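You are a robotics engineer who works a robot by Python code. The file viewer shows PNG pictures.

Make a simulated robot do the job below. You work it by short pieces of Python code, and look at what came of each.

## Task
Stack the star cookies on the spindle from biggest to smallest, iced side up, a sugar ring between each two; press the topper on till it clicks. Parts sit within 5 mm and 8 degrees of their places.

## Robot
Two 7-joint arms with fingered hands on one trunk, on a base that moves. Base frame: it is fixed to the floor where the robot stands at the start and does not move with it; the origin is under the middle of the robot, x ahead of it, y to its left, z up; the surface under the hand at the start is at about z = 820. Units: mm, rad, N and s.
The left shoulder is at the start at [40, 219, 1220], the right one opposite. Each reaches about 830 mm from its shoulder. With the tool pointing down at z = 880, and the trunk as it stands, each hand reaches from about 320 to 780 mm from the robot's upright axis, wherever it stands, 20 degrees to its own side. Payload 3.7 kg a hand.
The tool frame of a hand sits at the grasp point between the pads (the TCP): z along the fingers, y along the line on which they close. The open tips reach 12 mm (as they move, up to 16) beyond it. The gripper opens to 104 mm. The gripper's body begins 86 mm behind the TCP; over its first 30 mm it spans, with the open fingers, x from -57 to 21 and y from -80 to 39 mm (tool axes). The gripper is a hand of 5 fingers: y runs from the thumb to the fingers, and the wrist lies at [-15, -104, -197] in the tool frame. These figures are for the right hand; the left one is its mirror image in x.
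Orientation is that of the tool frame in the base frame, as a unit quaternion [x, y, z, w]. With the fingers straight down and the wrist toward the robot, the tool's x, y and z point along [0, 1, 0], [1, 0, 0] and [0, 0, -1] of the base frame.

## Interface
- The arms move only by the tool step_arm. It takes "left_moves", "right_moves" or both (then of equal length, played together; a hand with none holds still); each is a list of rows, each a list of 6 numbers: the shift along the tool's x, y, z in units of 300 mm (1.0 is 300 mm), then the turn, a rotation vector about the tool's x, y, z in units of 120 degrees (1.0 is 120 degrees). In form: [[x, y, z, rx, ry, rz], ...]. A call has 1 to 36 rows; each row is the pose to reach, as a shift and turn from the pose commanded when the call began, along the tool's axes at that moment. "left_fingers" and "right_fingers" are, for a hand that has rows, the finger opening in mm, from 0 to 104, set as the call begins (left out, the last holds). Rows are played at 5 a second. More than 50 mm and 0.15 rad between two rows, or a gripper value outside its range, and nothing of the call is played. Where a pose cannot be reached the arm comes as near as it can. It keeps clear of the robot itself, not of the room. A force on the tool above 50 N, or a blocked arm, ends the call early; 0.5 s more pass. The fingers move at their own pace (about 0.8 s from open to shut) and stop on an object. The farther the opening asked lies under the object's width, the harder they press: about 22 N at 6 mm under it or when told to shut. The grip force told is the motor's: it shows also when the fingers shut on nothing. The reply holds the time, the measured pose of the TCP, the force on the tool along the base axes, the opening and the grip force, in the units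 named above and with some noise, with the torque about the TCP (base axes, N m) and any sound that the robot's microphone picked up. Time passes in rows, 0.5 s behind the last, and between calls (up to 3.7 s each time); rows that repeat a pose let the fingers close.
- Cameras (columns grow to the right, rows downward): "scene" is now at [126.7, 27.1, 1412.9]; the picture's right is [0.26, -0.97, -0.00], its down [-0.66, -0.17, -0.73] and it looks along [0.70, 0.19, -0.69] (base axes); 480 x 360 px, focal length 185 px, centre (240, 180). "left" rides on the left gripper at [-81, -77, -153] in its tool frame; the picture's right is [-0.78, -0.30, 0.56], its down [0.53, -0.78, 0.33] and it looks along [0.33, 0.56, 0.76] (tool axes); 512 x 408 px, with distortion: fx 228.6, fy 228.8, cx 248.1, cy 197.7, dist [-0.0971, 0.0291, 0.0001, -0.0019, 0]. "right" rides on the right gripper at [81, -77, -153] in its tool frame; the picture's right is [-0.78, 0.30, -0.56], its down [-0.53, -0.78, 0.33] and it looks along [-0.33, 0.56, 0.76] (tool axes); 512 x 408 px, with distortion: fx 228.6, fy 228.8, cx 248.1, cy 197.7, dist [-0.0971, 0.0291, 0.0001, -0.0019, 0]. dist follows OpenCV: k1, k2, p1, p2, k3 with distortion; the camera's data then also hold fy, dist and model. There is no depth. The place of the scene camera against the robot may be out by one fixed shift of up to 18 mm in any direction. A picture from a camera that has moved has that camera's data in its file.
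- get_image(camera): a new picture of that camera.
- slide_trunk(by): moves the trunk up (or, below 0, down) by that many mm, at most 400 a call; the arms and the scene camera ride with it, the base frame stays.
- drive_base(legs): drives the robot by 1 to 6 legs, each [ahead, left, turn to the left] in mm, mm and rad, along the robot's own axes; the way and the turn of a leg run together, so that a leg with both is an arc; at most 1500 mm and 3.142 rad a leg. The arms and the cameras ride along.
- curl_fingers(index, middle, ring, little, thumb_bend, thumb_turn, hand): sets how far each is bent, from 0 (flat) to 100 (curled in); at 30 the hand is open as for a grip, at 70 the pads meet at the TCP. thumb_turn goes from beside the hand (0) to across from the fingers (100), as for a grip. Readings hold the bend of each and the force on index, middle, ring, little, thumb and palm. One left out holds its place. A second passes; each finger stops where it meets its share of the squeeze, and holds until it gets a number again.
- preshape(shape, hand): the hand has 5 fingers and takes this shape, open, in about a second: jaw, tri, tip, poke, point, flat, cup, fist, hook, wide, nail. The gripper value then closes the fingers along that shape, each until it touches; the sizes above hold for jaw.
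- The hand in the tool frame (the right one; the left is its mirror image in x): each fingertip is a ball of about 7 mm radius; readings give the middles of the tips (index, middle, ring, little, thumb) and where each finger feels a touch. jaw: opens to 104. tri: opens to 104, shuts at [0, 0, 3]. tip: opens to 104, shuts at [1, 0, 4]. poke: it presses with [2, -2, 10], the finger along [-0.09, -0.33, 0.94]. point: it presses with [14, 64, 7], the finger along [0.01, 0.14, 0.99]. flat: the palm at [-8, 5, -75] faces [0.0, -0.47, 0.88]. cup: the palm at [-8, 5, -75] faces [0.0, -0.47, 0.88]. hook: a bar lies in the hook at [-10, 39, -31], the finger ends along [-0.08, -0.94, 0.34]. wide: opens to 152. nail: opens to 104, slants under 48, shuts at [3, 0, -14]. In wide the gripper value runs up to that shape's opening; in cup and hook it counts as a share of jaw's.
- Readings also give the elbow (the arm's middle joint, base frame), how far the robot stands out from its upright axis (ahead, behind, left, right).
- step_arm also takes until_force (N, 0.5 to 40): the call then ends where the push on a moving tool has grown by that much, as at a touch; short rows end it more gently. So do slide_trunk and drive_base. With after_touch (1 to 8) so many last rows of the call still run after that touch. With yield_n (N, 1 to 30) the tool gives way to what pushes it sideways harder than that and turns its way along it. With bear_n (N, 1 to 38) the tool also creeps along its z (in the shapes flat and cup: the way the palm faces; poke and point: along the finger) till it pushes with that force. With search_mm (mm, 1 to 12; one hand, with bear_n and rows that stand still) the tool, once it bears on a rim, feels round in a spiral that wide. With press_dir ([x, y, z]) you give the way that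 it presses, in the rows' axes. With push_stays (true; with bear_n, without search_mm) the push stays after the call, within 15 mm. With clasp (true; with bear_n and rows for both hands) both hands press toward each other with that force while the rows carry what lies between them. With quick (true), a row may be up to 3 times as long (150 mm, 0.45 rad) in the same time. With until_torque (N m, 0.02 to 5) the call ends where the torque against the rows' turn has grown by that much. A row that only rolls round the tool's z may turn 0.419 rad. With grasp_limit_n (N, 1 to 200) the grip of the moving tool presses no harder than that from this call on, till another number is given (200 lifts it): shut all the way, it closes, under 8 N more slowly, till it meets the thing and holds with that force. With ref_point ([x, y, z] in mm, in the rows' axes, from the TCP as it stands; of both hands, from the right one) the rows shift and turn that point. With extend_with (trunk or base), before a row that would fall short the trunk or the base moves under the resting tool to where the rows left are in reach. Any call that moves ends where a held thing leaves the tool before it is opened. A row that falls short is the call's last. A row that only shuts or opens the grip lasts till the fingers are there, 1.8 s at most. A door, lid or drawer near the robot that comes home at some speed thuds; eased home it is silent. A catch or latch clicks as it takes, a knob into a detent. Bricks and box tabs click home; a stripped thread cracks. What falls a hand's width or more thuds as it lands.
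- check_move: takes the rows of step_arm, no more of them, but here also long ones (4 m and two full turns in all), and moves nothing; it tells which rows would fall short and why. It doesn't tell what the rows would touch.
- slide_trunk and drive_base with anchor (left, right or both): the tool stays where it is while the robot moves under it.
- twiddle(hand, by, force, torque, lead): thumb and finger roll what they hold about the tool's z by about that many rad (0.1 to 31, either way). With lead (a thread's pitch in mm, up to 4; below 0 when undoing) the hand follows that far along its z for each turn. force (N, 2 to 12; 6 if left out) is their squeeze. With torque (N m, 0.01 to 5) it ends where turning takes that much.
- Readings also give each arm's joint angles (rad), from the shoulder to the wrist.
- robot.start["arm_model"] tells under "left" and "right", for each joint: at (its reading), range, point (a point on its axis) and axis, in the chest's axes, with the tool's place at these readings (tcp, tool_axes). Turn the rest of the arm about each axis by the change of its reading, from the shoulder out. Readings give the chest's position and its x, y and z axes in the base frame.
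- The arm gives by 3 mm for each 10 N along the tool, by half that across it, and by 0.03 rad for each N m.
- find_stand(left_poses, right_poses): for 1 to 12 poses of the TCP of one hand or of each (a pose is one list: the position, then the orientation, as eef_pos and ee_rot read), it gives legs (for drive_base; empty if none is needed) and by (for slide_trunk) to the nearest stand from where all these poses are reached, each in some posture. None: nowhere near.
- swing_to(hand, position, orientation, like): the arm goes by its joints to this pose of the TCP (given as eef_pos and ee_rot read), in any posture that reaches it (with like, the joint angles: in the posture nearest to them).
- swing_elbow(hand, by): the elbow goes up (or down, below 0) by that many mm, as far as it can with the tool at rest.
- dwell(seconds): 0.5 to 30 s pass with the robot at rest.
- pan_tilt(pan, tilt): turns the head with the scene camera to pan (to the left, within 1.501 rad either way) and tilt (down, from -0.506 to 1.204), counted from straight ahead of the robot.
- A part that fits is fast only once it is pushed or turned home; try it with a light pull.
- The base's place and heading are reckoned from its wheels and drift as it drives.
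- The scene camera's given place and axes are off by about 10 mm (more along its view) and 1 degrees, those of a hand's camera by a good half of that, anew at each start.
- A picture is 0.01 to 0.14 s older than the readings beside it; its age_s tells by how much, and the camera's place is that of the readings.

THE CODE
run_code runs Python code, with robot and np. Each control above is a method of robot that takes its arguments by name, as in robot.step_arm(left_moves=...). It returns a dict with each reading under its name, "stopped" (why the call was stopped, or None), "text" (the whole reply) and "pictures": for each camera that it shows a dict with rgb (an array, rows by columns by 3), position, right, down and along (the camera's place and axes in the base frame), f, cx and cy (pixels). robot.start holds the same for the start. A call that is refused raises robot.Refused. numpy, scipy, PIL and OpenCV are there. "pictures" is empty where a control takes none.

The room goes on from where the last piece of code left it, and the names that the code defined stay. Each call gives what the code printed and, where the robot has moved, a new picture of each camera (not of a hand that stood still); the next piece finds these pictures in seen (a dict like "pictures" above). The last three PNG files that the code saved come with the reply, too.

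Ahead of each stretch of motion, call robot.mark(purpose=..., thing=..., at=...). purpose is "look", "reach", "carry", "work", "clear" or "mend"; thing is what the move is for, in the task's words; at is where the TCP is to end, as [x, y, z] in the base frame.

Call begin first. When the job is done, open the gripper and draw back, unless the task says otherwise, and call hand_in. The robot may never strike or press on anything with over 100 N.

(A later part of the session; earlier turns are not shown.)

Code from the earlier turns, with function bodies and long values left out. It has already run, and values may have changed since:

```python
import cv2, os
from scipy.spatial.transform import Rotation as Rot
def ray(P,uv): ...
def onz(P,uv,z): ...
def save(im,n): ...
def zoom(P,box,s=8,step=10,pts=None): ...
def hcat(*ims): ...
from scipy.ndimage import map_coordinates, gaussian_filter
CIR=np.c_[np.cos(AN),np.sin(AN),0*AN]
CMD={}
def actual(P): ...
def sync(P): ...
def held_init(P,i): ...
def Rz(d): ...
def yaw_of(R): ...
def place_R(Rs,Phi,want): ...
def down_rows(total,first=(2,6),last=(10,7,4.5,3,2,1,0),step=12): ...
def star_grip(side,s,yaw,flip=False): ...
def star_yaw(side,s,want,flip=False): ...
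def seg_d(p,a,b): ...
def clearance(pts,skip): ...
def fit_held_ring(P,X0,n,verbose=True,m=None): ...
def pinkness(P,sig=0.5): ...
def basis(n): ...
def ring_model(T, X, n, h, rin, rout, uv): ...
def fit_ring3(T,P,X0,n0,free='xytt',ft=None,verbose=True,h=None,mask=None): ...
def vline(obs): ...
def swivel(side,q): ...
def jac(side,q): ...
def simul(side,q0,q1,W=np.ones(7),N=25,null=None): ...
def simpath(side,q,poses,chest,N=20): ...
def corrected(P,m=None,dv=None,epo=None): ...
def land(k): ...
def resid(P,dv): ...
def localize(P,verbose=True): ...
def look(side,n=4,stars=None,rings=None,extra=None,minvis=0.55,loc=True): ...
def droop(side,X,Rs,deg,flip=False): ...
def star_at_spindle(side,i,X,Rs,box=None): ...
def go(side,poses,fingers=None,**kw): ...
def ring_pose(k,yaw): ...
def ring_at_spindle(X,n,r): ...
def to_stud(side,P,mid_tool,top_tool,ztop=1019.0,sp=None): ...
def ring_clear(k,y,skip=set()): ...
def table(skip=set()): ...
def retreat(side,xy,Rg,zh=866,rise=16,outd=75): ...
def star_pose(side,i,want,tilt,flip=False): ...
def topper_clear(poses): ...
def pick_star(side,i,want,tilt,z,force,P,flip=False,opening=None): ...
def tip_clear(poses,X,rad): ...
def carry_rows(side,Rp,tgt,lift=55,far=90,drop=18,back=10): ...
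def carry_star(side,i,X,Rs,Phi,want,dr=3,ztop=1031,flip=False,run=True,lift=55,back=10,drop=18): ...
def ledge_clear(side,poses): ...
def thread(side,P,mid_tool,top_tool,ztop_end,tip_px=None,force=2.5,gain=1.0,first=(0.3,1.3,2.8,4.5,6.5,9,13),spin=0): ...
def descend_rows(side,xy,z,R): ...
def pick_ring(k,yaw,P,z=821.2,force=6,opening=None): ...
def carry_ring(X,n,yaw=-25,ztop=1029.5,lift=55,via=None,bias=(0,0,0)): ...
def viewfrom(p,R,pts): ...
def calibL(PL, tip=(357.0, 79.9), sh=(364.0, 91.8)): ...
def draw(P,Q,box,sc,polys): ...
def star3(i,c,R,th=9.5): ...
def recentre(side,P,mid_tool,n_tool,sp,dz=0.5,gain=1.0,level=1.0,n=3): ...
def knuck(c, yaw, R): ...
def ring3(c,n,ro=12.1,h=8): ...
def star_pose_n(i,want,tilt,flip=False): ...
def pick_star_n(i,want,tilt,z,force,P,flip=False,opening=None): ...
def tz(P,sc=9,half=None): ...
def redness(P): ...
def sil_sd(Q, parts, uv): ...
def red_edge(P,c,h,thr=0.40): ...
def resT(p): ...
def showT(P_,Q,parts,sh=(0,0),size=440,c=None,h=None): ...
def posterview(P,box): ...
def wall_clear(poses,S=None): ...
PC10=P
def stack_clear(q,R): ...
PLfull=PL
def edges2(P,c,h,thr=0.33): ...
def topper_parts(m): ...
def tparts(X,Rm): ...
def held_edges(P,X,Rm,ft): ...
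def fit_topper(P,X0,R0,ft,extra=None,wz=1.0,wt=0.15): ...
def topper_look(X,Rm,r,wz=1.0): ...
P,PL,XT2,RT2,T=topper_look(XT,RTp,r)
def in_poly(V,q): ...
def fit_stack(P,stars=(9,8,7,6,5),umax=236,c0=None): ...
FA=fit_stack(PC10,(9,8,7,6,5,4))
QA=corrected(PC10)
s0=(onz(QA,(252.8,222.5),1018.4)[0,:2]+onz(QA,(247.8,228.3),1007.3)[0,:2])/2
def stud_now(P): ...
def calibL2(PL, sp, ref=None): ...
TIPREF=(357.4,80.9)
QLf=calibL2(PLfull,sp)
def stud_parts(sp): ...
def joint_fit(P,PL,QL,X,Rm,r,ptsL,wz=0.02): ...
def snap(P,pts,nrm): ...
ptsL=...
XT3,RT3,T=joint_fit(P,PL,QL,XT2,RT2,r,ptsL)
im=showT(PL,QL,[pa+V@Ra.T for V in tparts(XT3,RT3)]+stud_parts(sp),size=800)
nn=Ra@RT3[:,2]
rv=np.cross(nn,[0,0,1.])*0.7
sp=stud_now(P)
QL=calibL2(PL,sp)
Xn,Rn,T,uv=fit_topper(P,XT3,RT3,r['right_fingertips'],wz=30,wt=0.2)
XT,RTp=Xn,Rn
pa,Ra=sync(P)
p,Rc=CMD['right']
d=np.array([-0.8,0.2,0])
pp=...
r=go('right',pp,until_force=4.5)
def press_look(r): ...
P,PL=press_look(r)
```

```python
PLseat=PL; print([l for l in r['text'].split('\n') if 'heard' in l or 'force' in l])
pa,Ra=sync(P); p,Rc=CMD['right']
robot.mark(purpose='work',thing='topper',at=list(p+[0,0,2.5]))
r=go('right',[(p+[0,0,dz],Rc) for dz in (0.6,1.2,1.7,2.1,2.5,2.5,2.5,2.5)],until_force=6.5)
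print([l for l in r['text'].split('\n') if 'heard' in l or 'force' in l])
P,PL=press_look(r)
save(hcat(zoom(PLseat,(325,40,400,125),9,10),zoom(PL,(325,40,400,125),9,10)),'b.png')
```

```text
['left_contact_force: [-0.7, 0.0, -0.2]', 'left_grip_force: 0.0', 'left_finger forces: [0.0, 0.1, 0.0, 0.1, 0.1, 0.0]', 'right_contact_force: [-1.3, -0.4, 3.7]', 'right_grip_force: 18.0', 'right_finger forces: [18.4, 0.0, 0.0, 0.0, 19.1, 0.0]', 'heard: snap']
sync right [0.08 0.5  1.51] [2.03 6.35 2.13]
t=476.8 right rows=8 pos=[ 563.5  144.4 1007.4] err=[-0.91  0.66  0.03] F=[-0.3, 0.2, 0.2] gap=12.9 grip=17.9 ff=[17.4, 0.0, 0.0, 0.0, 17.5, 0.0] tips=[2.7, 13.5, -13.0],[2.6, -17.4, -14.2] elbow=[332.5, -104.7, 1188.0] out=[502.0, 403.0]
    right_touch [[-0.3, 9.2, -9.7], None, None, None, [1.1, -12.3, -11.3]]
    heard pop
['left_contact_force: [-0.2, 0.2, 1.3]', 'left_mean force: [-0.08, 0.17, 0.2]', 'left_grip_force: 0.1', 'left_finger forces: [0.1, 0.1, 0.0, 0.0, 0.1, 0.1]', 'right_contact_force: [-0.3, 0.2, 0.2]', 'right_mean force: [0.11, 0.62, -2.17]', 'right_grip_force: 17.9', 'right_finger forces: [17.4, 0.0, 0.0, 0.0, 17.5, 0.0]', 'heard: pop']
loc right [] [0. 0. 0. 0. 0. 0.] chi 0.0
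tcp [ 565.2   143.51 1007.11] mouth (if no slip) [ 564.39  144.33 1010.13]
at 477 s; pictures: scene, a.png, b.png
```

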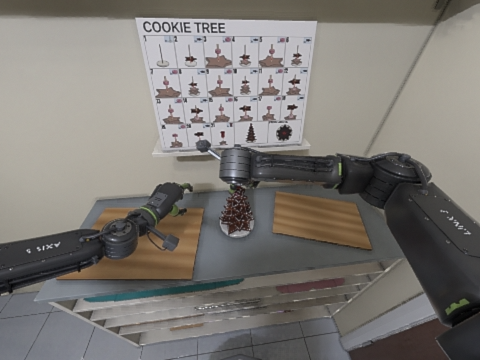

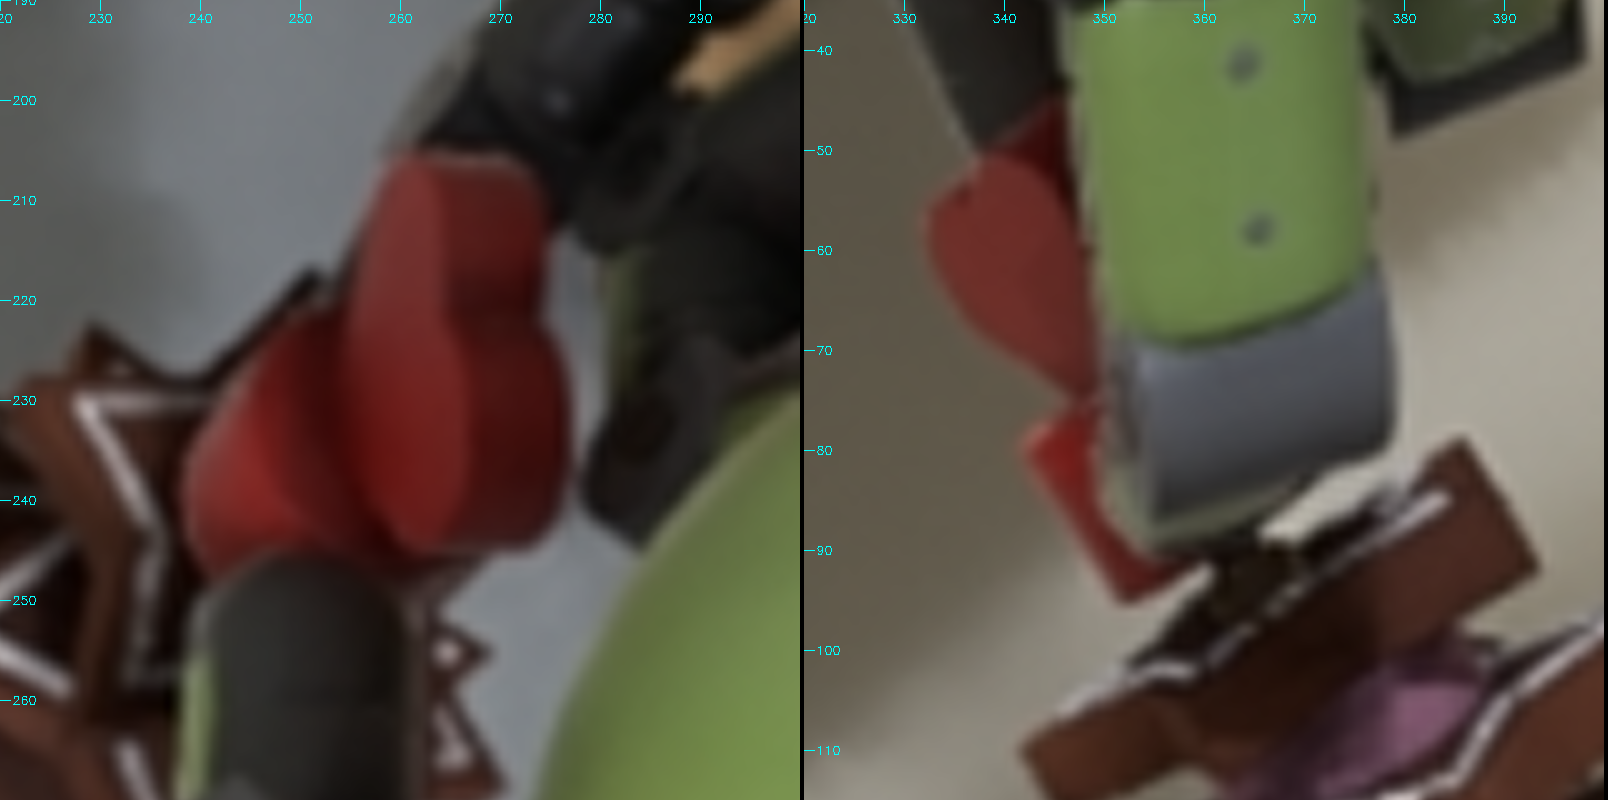

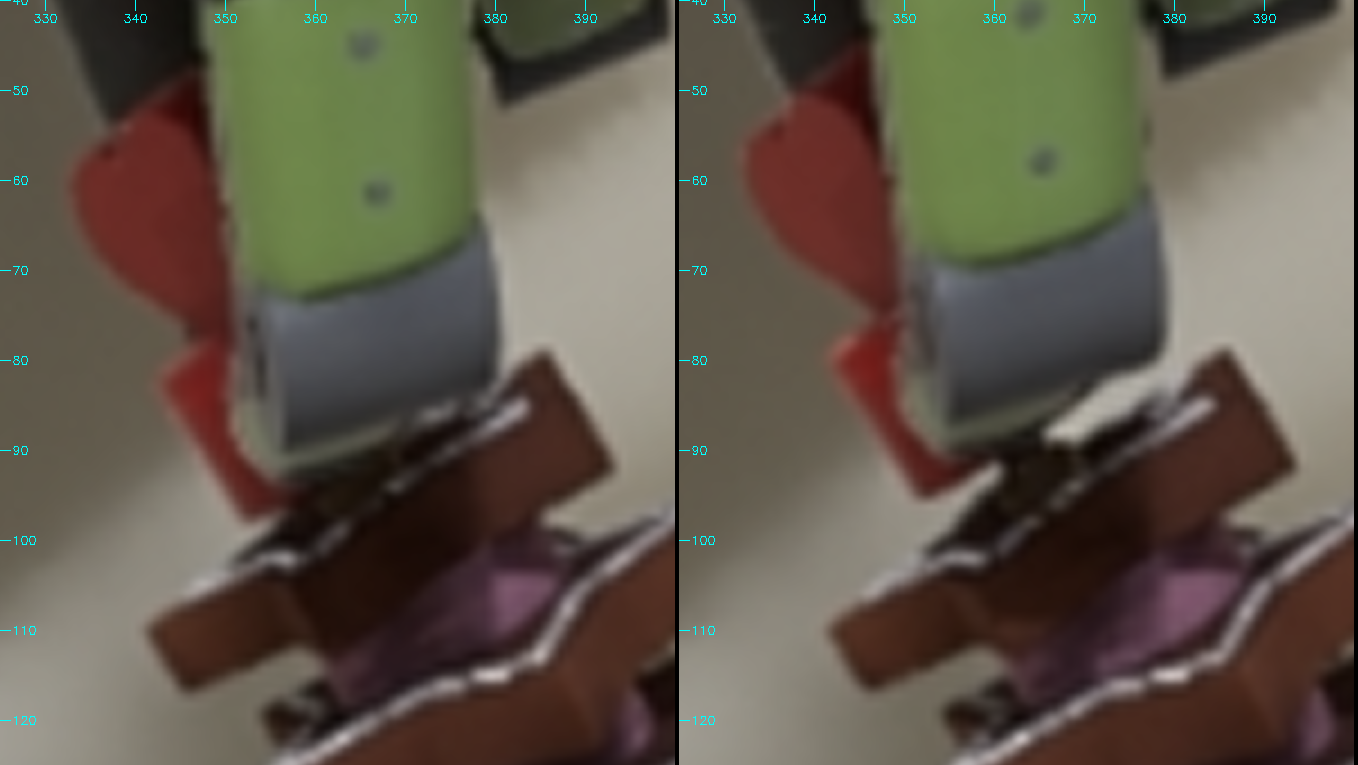

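```python
pa,Ra=sync(P); p,Rc=CMD['right']
robot.mark(purpose='mend',thing='topper',at=list(p+[0,0,12]))
r=go('right',[(p+[-0.5*a,0,dz],Rc) for a,dz in ((.5,1.2),(1,3.8),(1,7),(1,10),(1,11.6),(1,12))],until_force=4)
def topper_state(r,X,Rm):
    P=look('right',8); PL=look('left',8,loc=False); pa,Ra=actual(P)
    sp=stud_now(P); QL=calibL2(PL,sp)
    Xn,Rn,T,uv=fit_topper(P,X,Rm,r['right_fingertips'],wz=30,wt=0.2)
    print('tcp',pa,'stud',sp,'mouth',pa+Ra@Xn,'axis',np.degrees(Ra@Rn[:,2])[:2],'offset',(pa+Ra@Xn)[:2]-sp)
    save(hcat(showT(P,T,tparts(Xn,Rn),size=800),showT(PL,QL,[pa+V@Ra.T for V in tparts(Xn,Rn)]+stud_parts(sp),size=800)),'a.png')
    save(zoom(PL,(320,30,400,110),10,10),'b.png'); return P,PL,Xn,Rn,sp
P,PL,XT,RTp,sp=topper_state(r,XT,RTp)
```

```text
sync right [ 0.78 -0.24 -0.27] [0.65 5.79 1.99]
t=478.5 right rows=6 pos=[ 562.3  142.6 1018.6] err=[-2.4  -0.91 -0.51] F=[0.3, -1.3, -1.0] gap=12.9 grip=17.8 ff=[17.6, 0.2, 0.0, 0.1, 17.7, 0.0] tips=[2.7, 13.5, -13.0],[2.6, -17.4, -14.2] elbow=[329.1, -100.7, 1197.7] out=[501.0, 403.0]
    right_touch [[1.3, 8.2, -8.7], None, None, None, [1.2, -11.4, -10.7]]
loc right [] [0. 0. 0. 0. 0. 0.] chi 0.0
9 [-1.66  0.06  0.9 ] -46.8 17
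8 [-1.3   0.5  -0.85] -27.6 29
7 [-1.84  0.6   0.76] -36.3 28
6 [-1.63  1.35  0.86] -28.9 27
5 [-1.72  0.28  1.52] -26.6 24
left shift [-0.21 -0.49] 0.96
topper mouth in tool [ 0.39 -1.   -1.82] shift [ 0.   -0.18  0.  ] rot deg [ 0.18 -0.06 -0.76] rms 0.66
tcp [ 562.3   144.15 1018.94] stud [560.83 144.97] mouth [ 561.46  144.82 1020.76] axis [-0.56 -1.22] offset [ 0.63 -0.15]
at 478 s; pictures: scene, right, a.png, b.png
```

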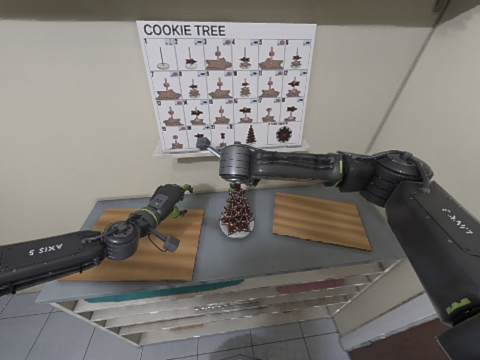

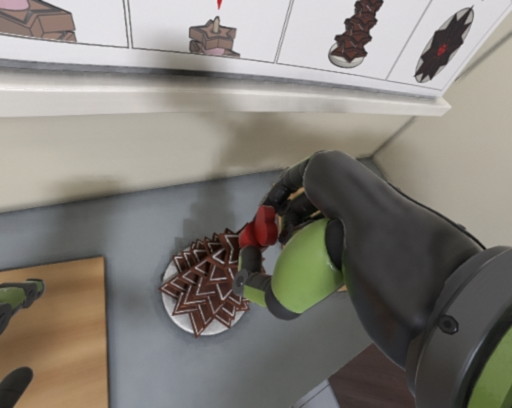

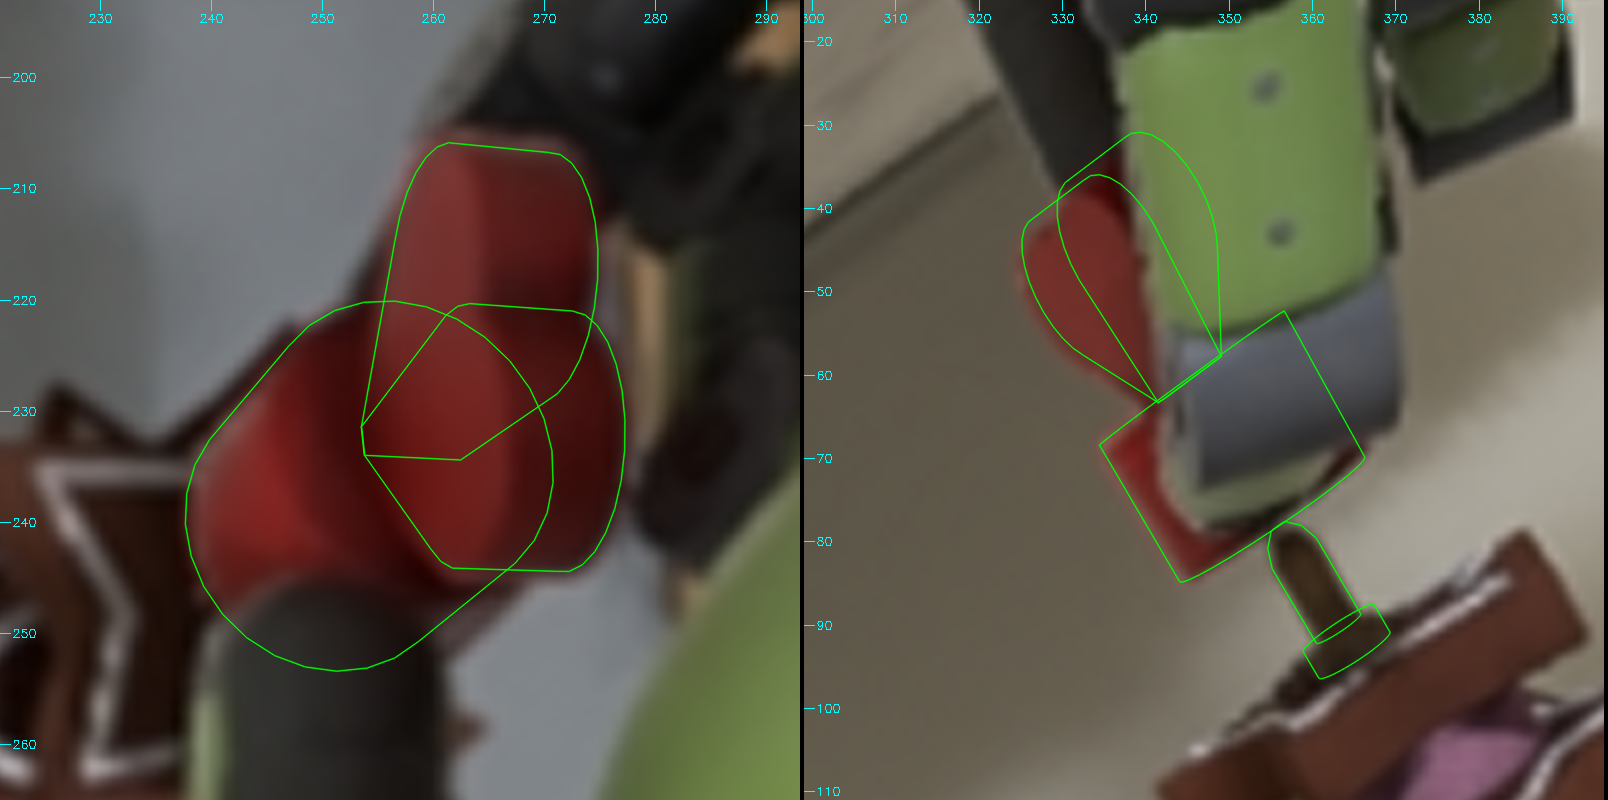

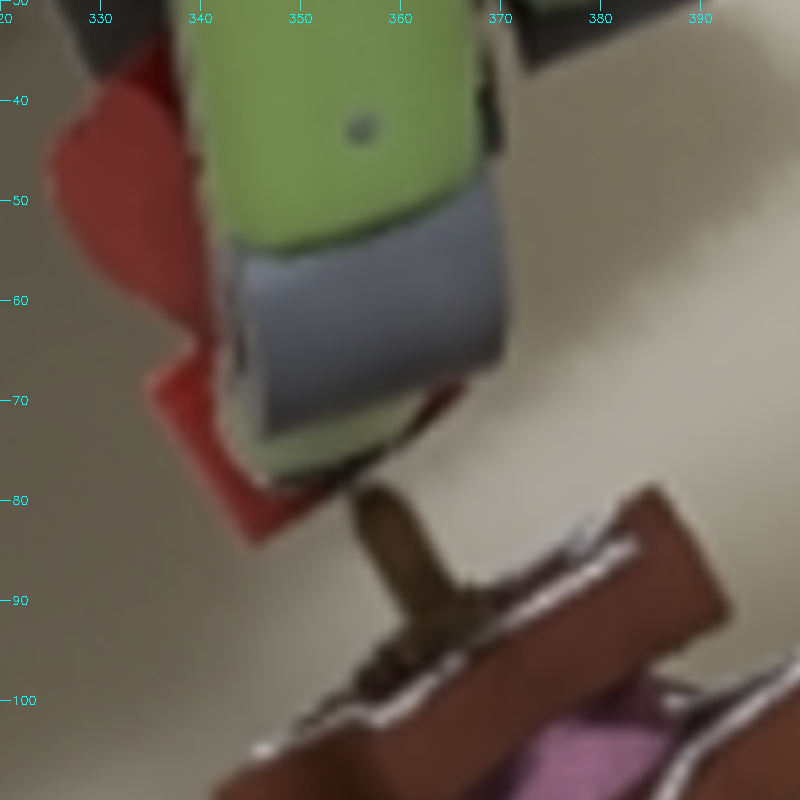

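```python
pa,Ra=sync(P); p,Rc=CMD['right']; d=np.array([-0.8,0.1,0])
robot.mark(purpose='work',thing='topper',at=[p[0]-0.8,p[1],p[2]-14.3])
pp=[(p+d*a+[0,0,-dz],Rc) for a,dz in ((.6,.5),(1,1.5),(1,2.8),(1,4.4),(1,6.2),(1,8),(1,9.8),(1,11.4),(1,12.8),(1,14),(1,15),(1,15.8),(1,16.5),(1,17.2),(1,17.8),(1,18.3))]
r=go('right',pp,until_force=12); print([l for l in r['text'].split('\n') if 'heard' in l or ('force' in l and 'left' not in l)])
P,PL=press_look(r); PLseat2=PL
save(hcat(zoom(PLseat,(325,40,400,125),9,10),zoom(PL,(325,40,400,125),9,10)),'b.png')
```

```text
sync right [-2.4   0.64 -0.17] [2.83 8.42 1.31]
t=481.8 right rows=16 pos=[ 562.6  144.4 1004.1] err=[1.1  0.15 3.46] F=[3.0, 0.8, 8.3] gap=12.9 grip=17.5 ff=[20.8, 0.0, 0.0, 0.0, 18.7, 0.0] tips=[2.7, 13.5, -13.0],[1.9, -16.8, -14.9] elbow=[325.5, -102.2, 1192.5] out=[502.0, 402.0]
    right_touch [[0.1, 8.9, -8.6], None, None, None, [-0.4, -11.1, -10.7]]
    heard snap
['right_contact_force: [3.0, 0.8, 8.3]', 'right_grip_force: 17.5', 'right_finger forces: [20.8, 0.0, 0.0, 0.0, 18.7, 0.0]', 'heard: snap']
loc right [] [0. 0. 0. 0. 0. 0.] chi 0.0
tcp [ 564.92  143.52 1005.09] mouth (if no slip) [ 564.07  144.19 1008.11]
at 482 s; pictures: scene, right, a.png, b.png
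```

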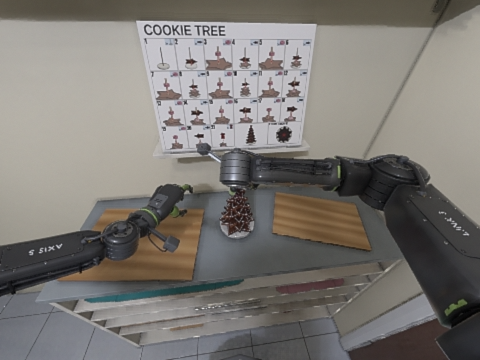

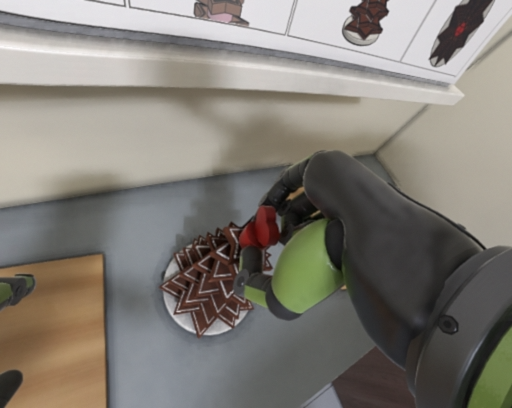

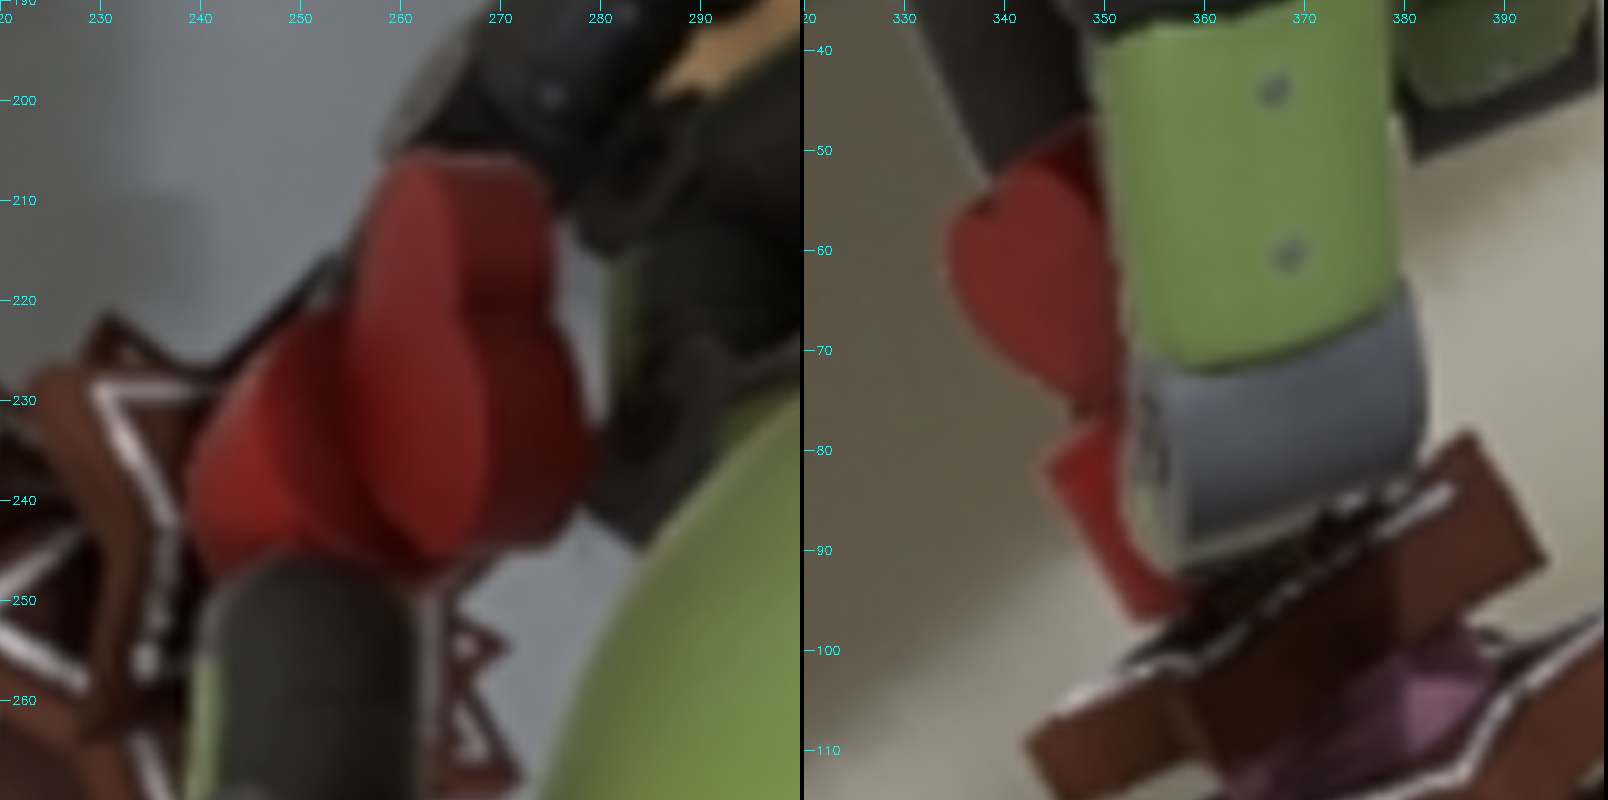

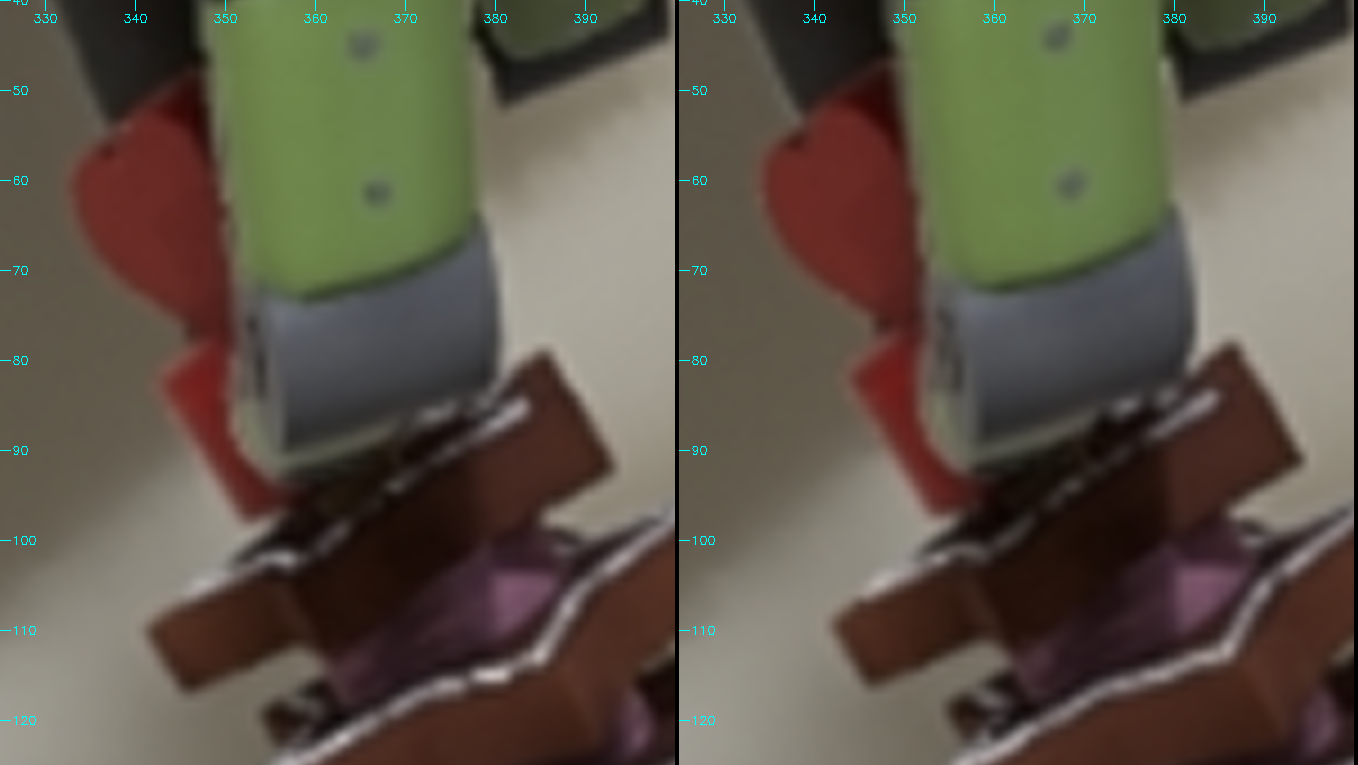

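```python
p,Rc=CMD['right']
robot.mark(purpose='work',thing='topper',at=[564.9,143.5,1005.5])
r=go('right',[(p+[0.3*a,0,dz],Rc) for a,dz in ((.3,0.8),(.6,1.6),(.9,2.3),(1,2.8),(1,3.0),(1,3.0),(1,3.0),(1,3.0))])
print([l for l in r['text'].split('\n') if 'heard' in l or (('force' in l or 'torque' in l) and 'left' not in l)])
```

```text
t=483.5 right rows=8 pos=[ 562.6  144.4 1004.1] err=[0.8  0.15 0.46] F=[2.0, -0.7, 5.1] gap=13.4 grip=18.1 ff=[20.8, 0.0, 0.0, 0.0, 18.0, 0.0] tips=[2.7, 13.5, -13.0],[1.9, -16.8, -14.9] elbow=[330.7, -97.8, 1190.2] out=[501.0, 402.0]
    right_touch [[0.2, 9.6, -8.8], None, None, None, [0.2, -10.3, -10.9]]
['right_contact_force: [2.0, -0.7, 5.1]', 'right_mean force: [2.57, -1.4, 4.52]', 'right_ft_torque: [0.04, 0.02, 0.02]', 'right_grip_force: 18.1', 'right_finger forces: [20.8, 0.0, 0.0, 0.0, 18.0, 0.0]']
at 484 s; pictures: scene
```

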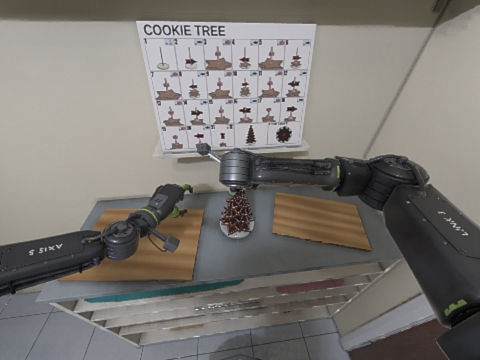

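```python
p,Rc=CMD['right']; d=np.array([0.8,-0.45,1.15])
r=go('right',[(p+d*a,Rc) for a in (.5,1,1,1,1)])
print([l for l in r['text'].split('\n') if 'heard' in l or (('force' in l or 'torque' in l) and 'left' not in l)])
```

```text
t=484.6 right rows=5 pos=[ 562.6  144.3 1004.1] err=[-0.    0.5  -0.69] F=[1.5, -0.2, 2.6] gap=13.3 grip=18.5 ff=[19.5, 0.0, 0.0, 0.0, 18.8, 0.1] tips=[2.7, 13.5, -13.0],[1.3, -17.2, -14.3] elbow=[328.6, -100.9, 1189.0] out=[502.0, 402.0]
    right_touch [[0.0, 9.1, -8.6], None, None, None, [1.2, -11.2, -10.0]]
['right_contact_force: [1.5, -0.2, 2.6]', 'right_mean force: [1.41, 0.14, 2.56]', 'right_ft_torque: [0.02, 0.02, 0.0]', 'right_grip_force: 18.5', 'right_finger forces: [19.5, 0.0, 0.0, 0.0, 18.8, 0.1]']
at 485 s; pictures: scene
```

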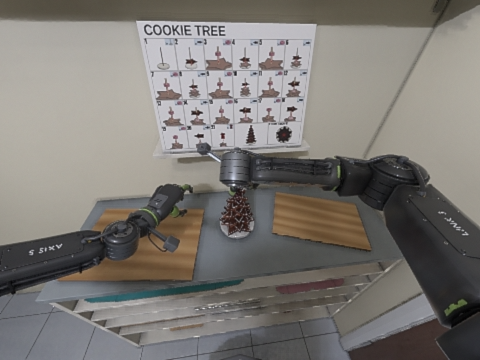

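```python
p,Rc=CMD['right']; d=np.array([0.55,0.0,1.4])
r=go('right',[(p+d*a,Rc) for a in (.5,1,1,1,1)])
print([l for l in r['text'].split('\n') if 'heard' in l or (('force' in l or 'torque' in l) and 'left' not in l)])
PL=look('left',6,loc=False); save(hcat(zoom(PLseat2,(325,40,400,125),9,10),zoom(PL,(325,40,400,125),9,10)),'b.png')
```

```text
t=485.7 right rows=5 pos=[ 562.9  144.2 1004.3] err=[-0.25  0.4  -1.89] F=[-1.6, 1.0, 1.4] gap=13.2 grip=18.1 ff=[18.0, 0.0, 0.0, 0.0, 20.0, 0.1] tips=[2.7, 13.5, -13.0],[1.3, -17.2, -14.3] elbow=[328.6, -100.9, 1189.0] out=[502.0, 402.0]
    right_touch [[0.0, 9.6, -8.3], None, None, None, [0.9, -11.8, -10.8]]
['right_contact_force: [-1.6, 1.0, 1.4]', 'right_mean force: [-1.95, 0.9, 0.91]', 'right_ft_torque: [0.01, 0.02, 0.01]', 'right_grip_force: 18.1', 'right_finger forces: [18.0, 0.0, 0.0, 0.0, 20.0, 0.1]']
at 486 s; pictures: scene, b.png
```

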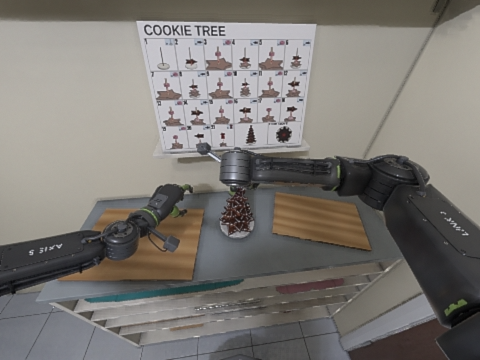

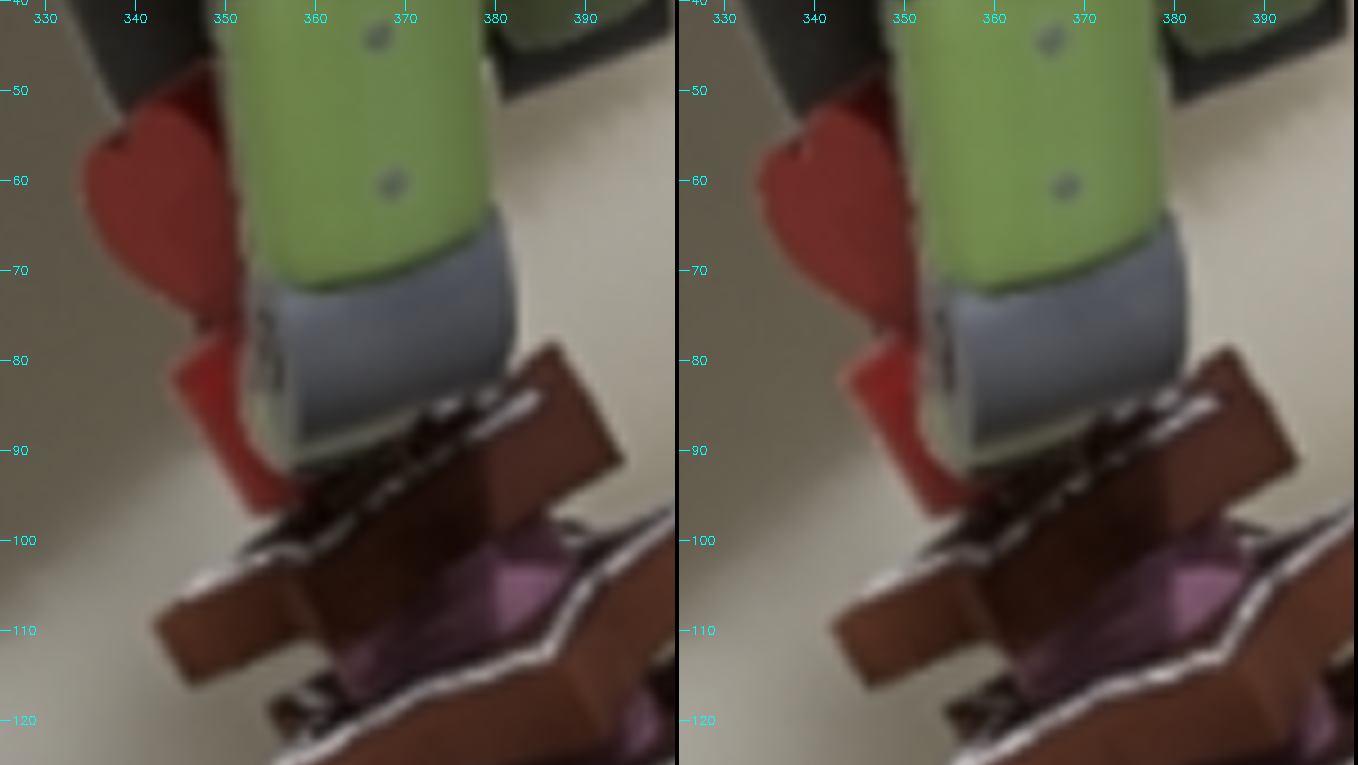

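```python
p,Rc=CMD['right']; d=np.array([-0.3,0.15,1.0])
r=go('right',[(p+d*a,Rc) for a in (.5,1,1,1)])
print([l for l in r['text'].split('\n') if 'heard' in l or (('force' in l or 'torque' in l) and 'left' not in l)])
PL=look('left',6,loc=False); save(hcat(zoom(PLseat2,(325,40,400,125),9,10),zoom(PL,(325,40,400,125),9,10)),'b.png')
```

```text
t=487.3 right rows=4 pos=[ 563.3  144.  1006.9] err=[ 0.45  0.05 -0.29] F=[0.2, -2.8, 0.9] gap=12.9 grip=18.1 ff=[19.0, 0.1, 0.1, 0.0, 17.1, 0.1] tips=[5.7, 12.9, -12.6],[1.3, -17.2, -14.3] elbow=[328.6, -100.9, 1189.0] out=[501.0, 402.0]
    right_touch [[3.3, 9.5, -9.3], None, None, None, [2.6, -12.2, -12.3]]
    heard pop
['right_contact_force: [0.2, -2.8, 0.9]', 'right_mean force: [-0.12, -1.15, -0.16]', 'right_ft_torque: [0.04, 0.03, 0.01]', 'right_grip_force: 18.1', 'right_finger forces: [19.0, 0.1, 0.1, 0.0, 17.1, 0.1]', 'heard: pop']
at 487 s; pictures: scene, b.png
```

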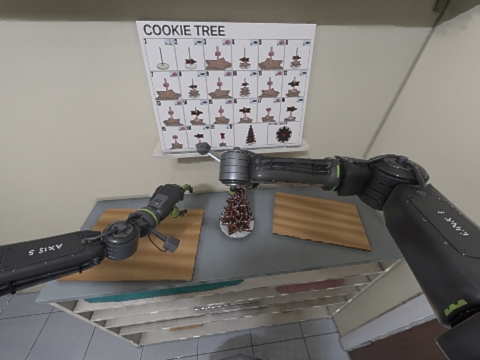

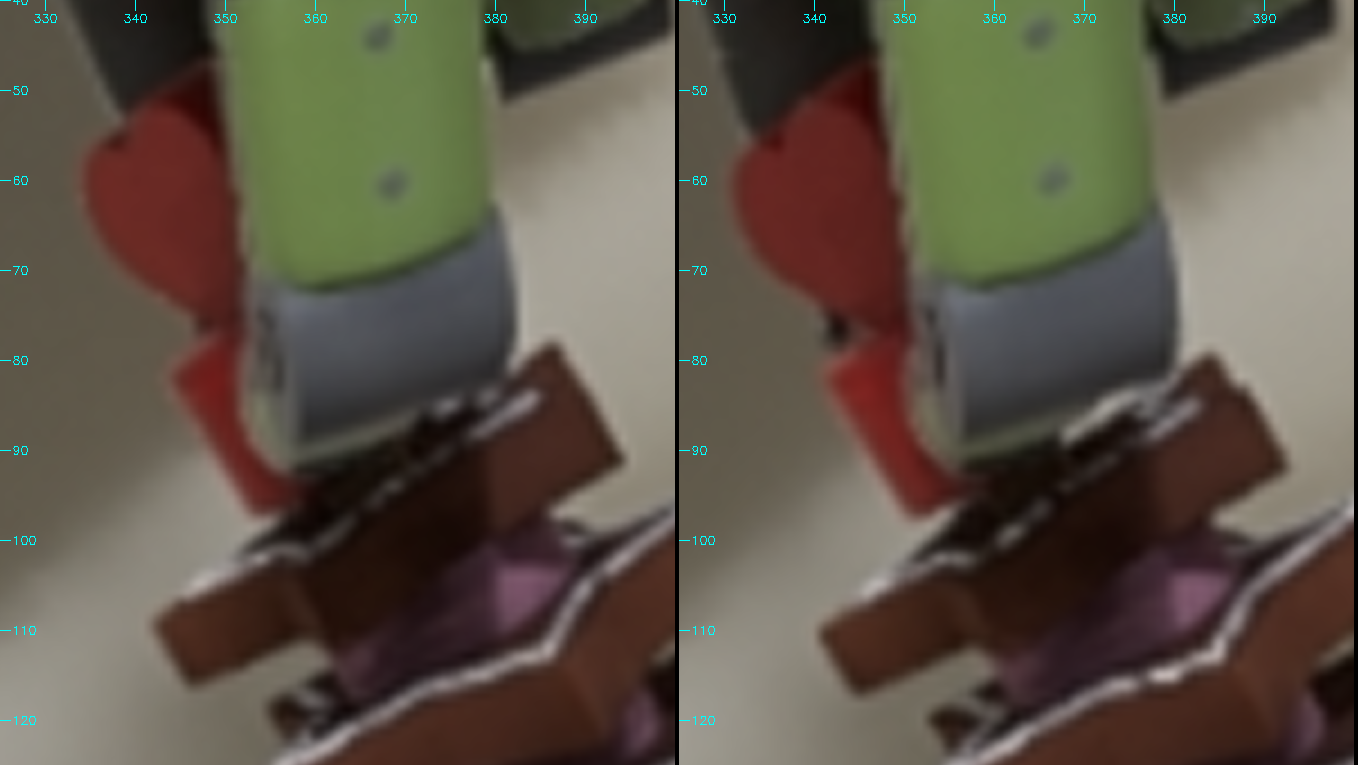

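```python
Pprev=P
P=look('right',8); PL=look('left',8,loc=False); pa,Ra=actual(P)
F=fit_stack(P,(10,9,8,7,6,5,4,3,2,1)); print('earlier, seated'); F0=fit_stack(Pprev,(10,9,8,7,6,5,4,3,2,1))
Xn,Rn,T,uv=fit_topper(P,XT,RTp,r['right_fingertips'],wz=30,wt=0.2); print('tcp',pa,'mouth',pa+Ra@Xn,np.degrees(Ra@Rn[:,2])[:2])
save(hcat(zoom(Pprev,(150,190,300,340),5,10),zoom(P,(150,190,300,340),5,10)),'a.png')
save(hcat(zoom(PLfull,(320,30,512,300),4,20),zoom(PL,(320,30,512,300),4,20)),'b.png')
```

```text
loc right [] [0. 0. 0. 0. 0. 0.] chi 0.0
10 [ 3.49 -1.44  4.7 ] -27.2 35
9 [ 1.38 -0.53  1.17] -50.0 16
8 [ 1.8  -0.36 -0.09] -24.2 30
7 [ 1.59 -0.38  2.33] -39.0 27
6 [1.44 0.48 2.17] -30.7 27
5 [ 1.69 -0.62  3.38] -29.2 24
4 [ 2.1  -0.11 -0.27] -30.5 27
3 [2.72 0.23 2.94] -22.7 24
2 [2.57 0.17 0.94] -18.8 30
1 [1.36 0.68 1.49] -14.2 22
earlier, seated
10 [ 2.09 -1.71  1.46] -30.2 35
9 [ 0.77 -1.12  0.53] -50.0 16
8 [ 1.03 -0.9  -1.69] -24.4 29
7 [ 0.85 -0.99  0.43] -38.3 27
6 [ 0.88 -0.03  0.5 ] -30.2 27
5 [ 0.81 -1.31  1.3 ] -27.9 24
4 [ 1.69 -0.67 -1.88] -26.2 27
3 [ 2.3  -0.46  1.12] -21.3 24
2 [ 2.26 -0.45 -0.75] -17.1 30
1 [ 1.39  0.04 -0.16] -14.7 22
topper mouth in tool [ 0.91 -0.75 -1.67] shift [0.27 0.33 0.  ] rot deg [ 0.39 -1.09  8.69] rms 0.93
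tcp [ 565.08  144.22 1007.24] mouth [ 564.81  145.09 1009.07] [-1.71 -1.24]
at 487 s; pictures: a.png, b.png
```

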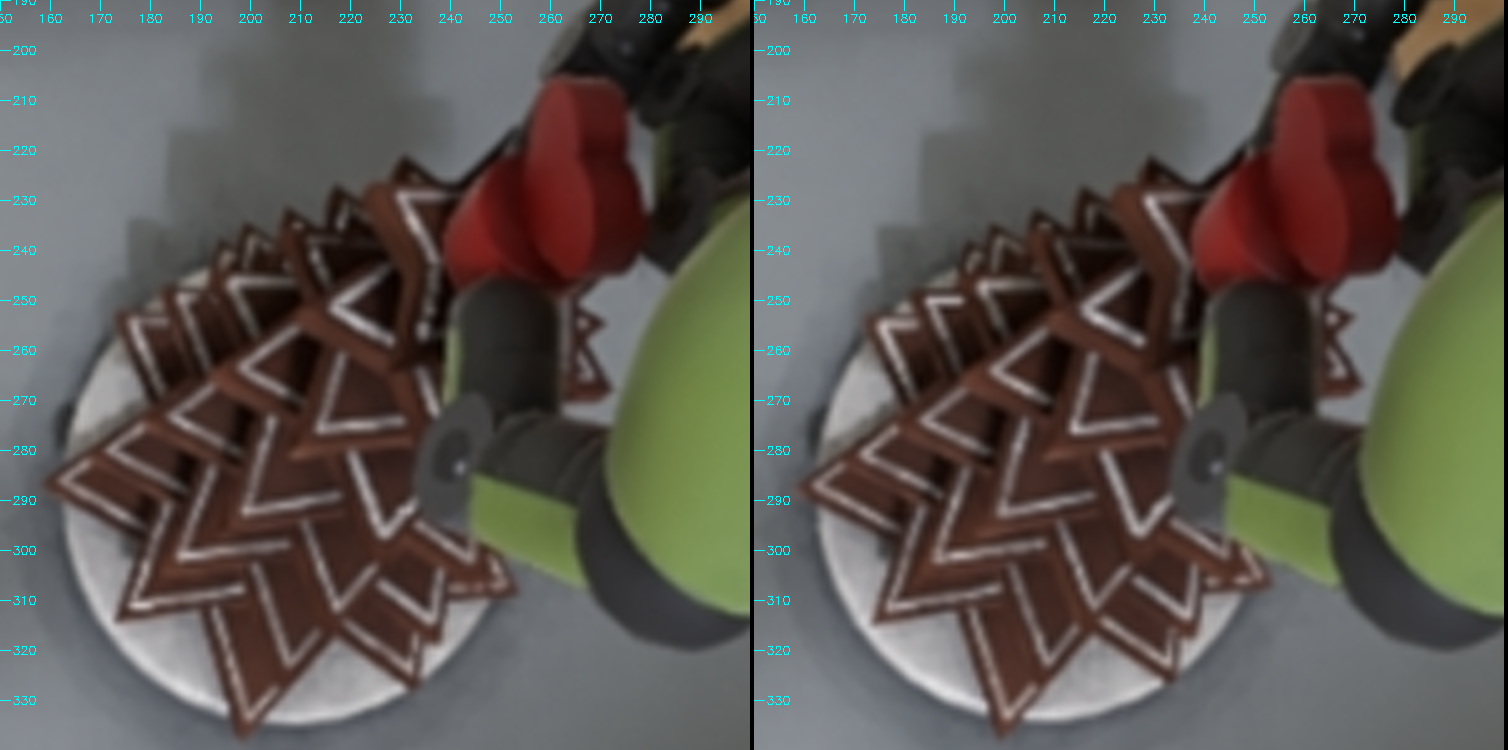

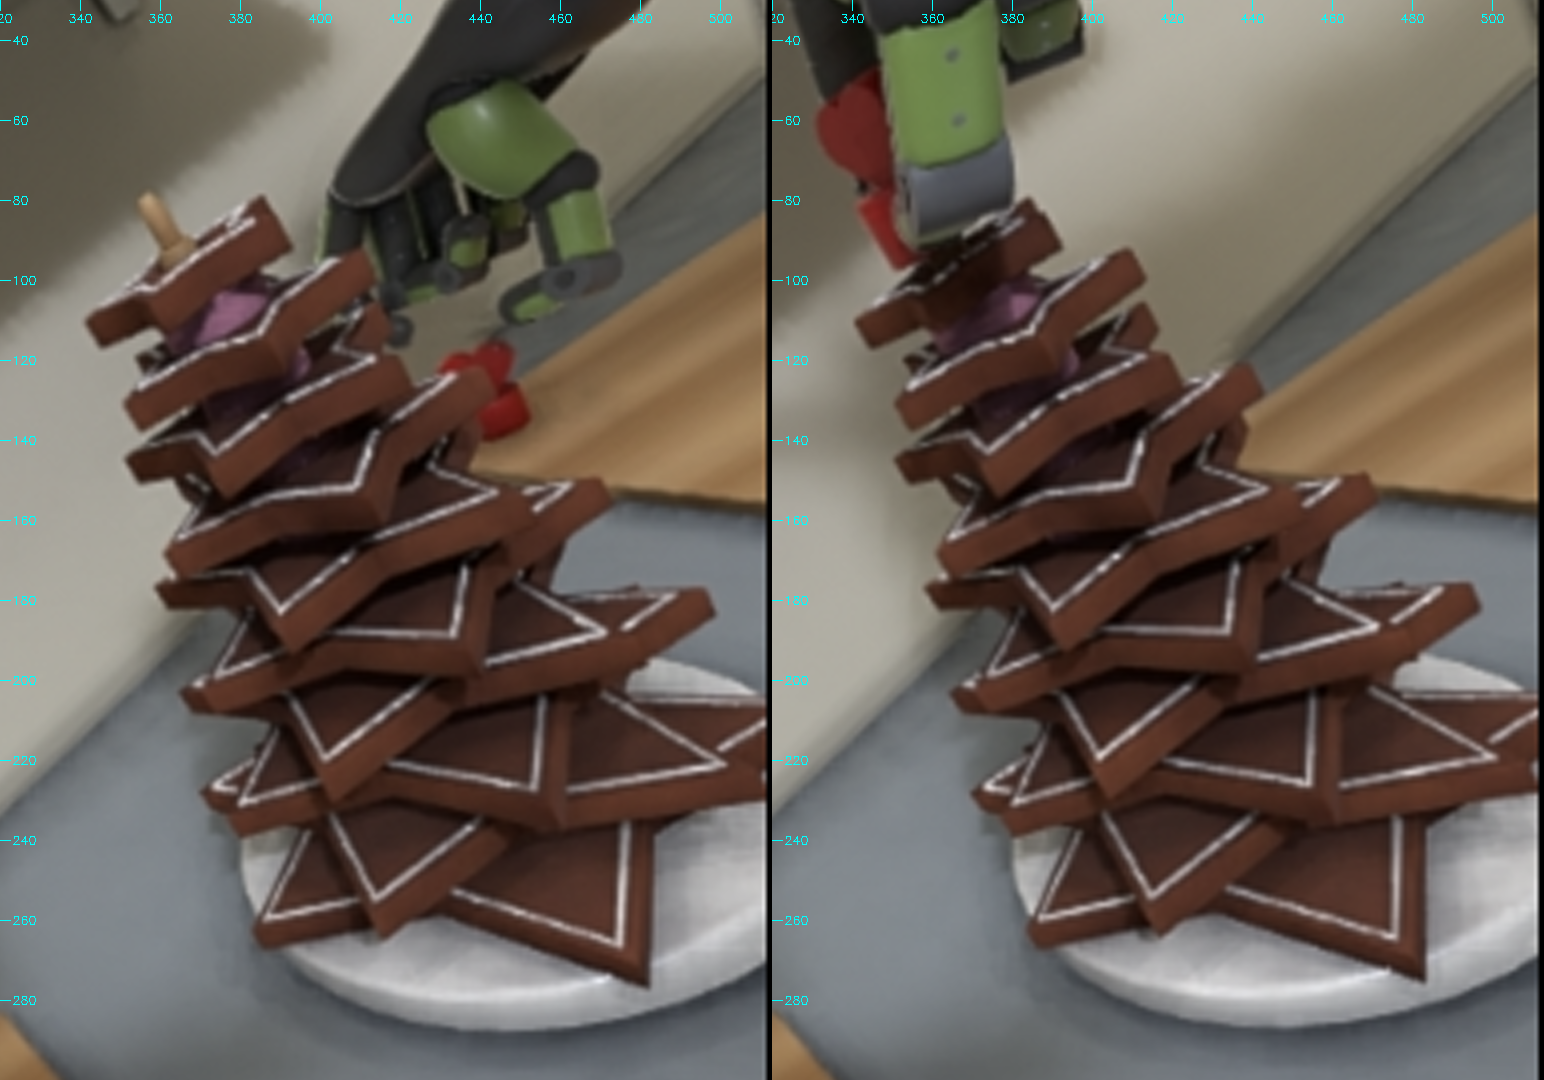

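```python
XT,RTp=Xn,Rn
pa,Ra=sync(P); p,Rc=CMD['right']; d=np.array([-0.6,-0.7,0])
robot.mark(purpose='mend',thing='topper',at=list(p+[0,0,12.3]))
r=go('right',[(p+d*a+[0,0,dz],Rc) for a,dz in ((.7,1.2),(1,3.8),(1,7),(1,10),(1,11.8),(1,12.3))],until_force=4.5,grasp_limit_n=9)
P,PL,XT,RTp,sp=topper_state(r,XT,RTp)
```

```text
sync right [2.23 0.27 0.05] [2.78 8.48 3.62]
t=489.5 right rows=6 pos=[ 561.7  142.9 1017.9] err=[-2.78 -0.62 -1.64] F=[-0.2, 0.5, 0.4] gap=13.9 grip=8.7 ff=[11.2, 0.0, 0.1, 0.0, 11.2, 0.1] tips=[4.0, 13.2, -14.2],[3.8, -16.7, -13.3] elbow=[330.4, -100.7, 1197.1] out=[501.0, 404.0]
    right_touch [[1.8, 9.0, -11.8], None, None, None, [2.5, -12.3, -13.4]]
loc right [] [0. 0. 0. 0. 0. 0.] chi 0.0
9 [-0.06 -1.42  1.99] -46.9 19
8 [ 0.18 -1.16  0.15] -26.7 30
7 [-0.42 -1.11  1.75] -34.3 29
6 [-0.16 -0.27  2.01] -27.7 26
5 [-0.39 -1.5   2.58] -27.2 24
left shift [ 0.34 -0.46] 0.956
topper mouth in tool [ 0.42 -0.42 -1.79] shift [-0.02 -0.31  0.  ] rot deg [ -1.72  -0.43 -12.35] rms 0.64
tcp [ 563.63  142.93 1018.98] stud [561.83 143.21] mouth [ 563.22  143.22 1020.8 ] axis [-1.48  0.63] offset [1.39 0.01]
at 490 s; pictures: scene, right, a.png, b.png
```

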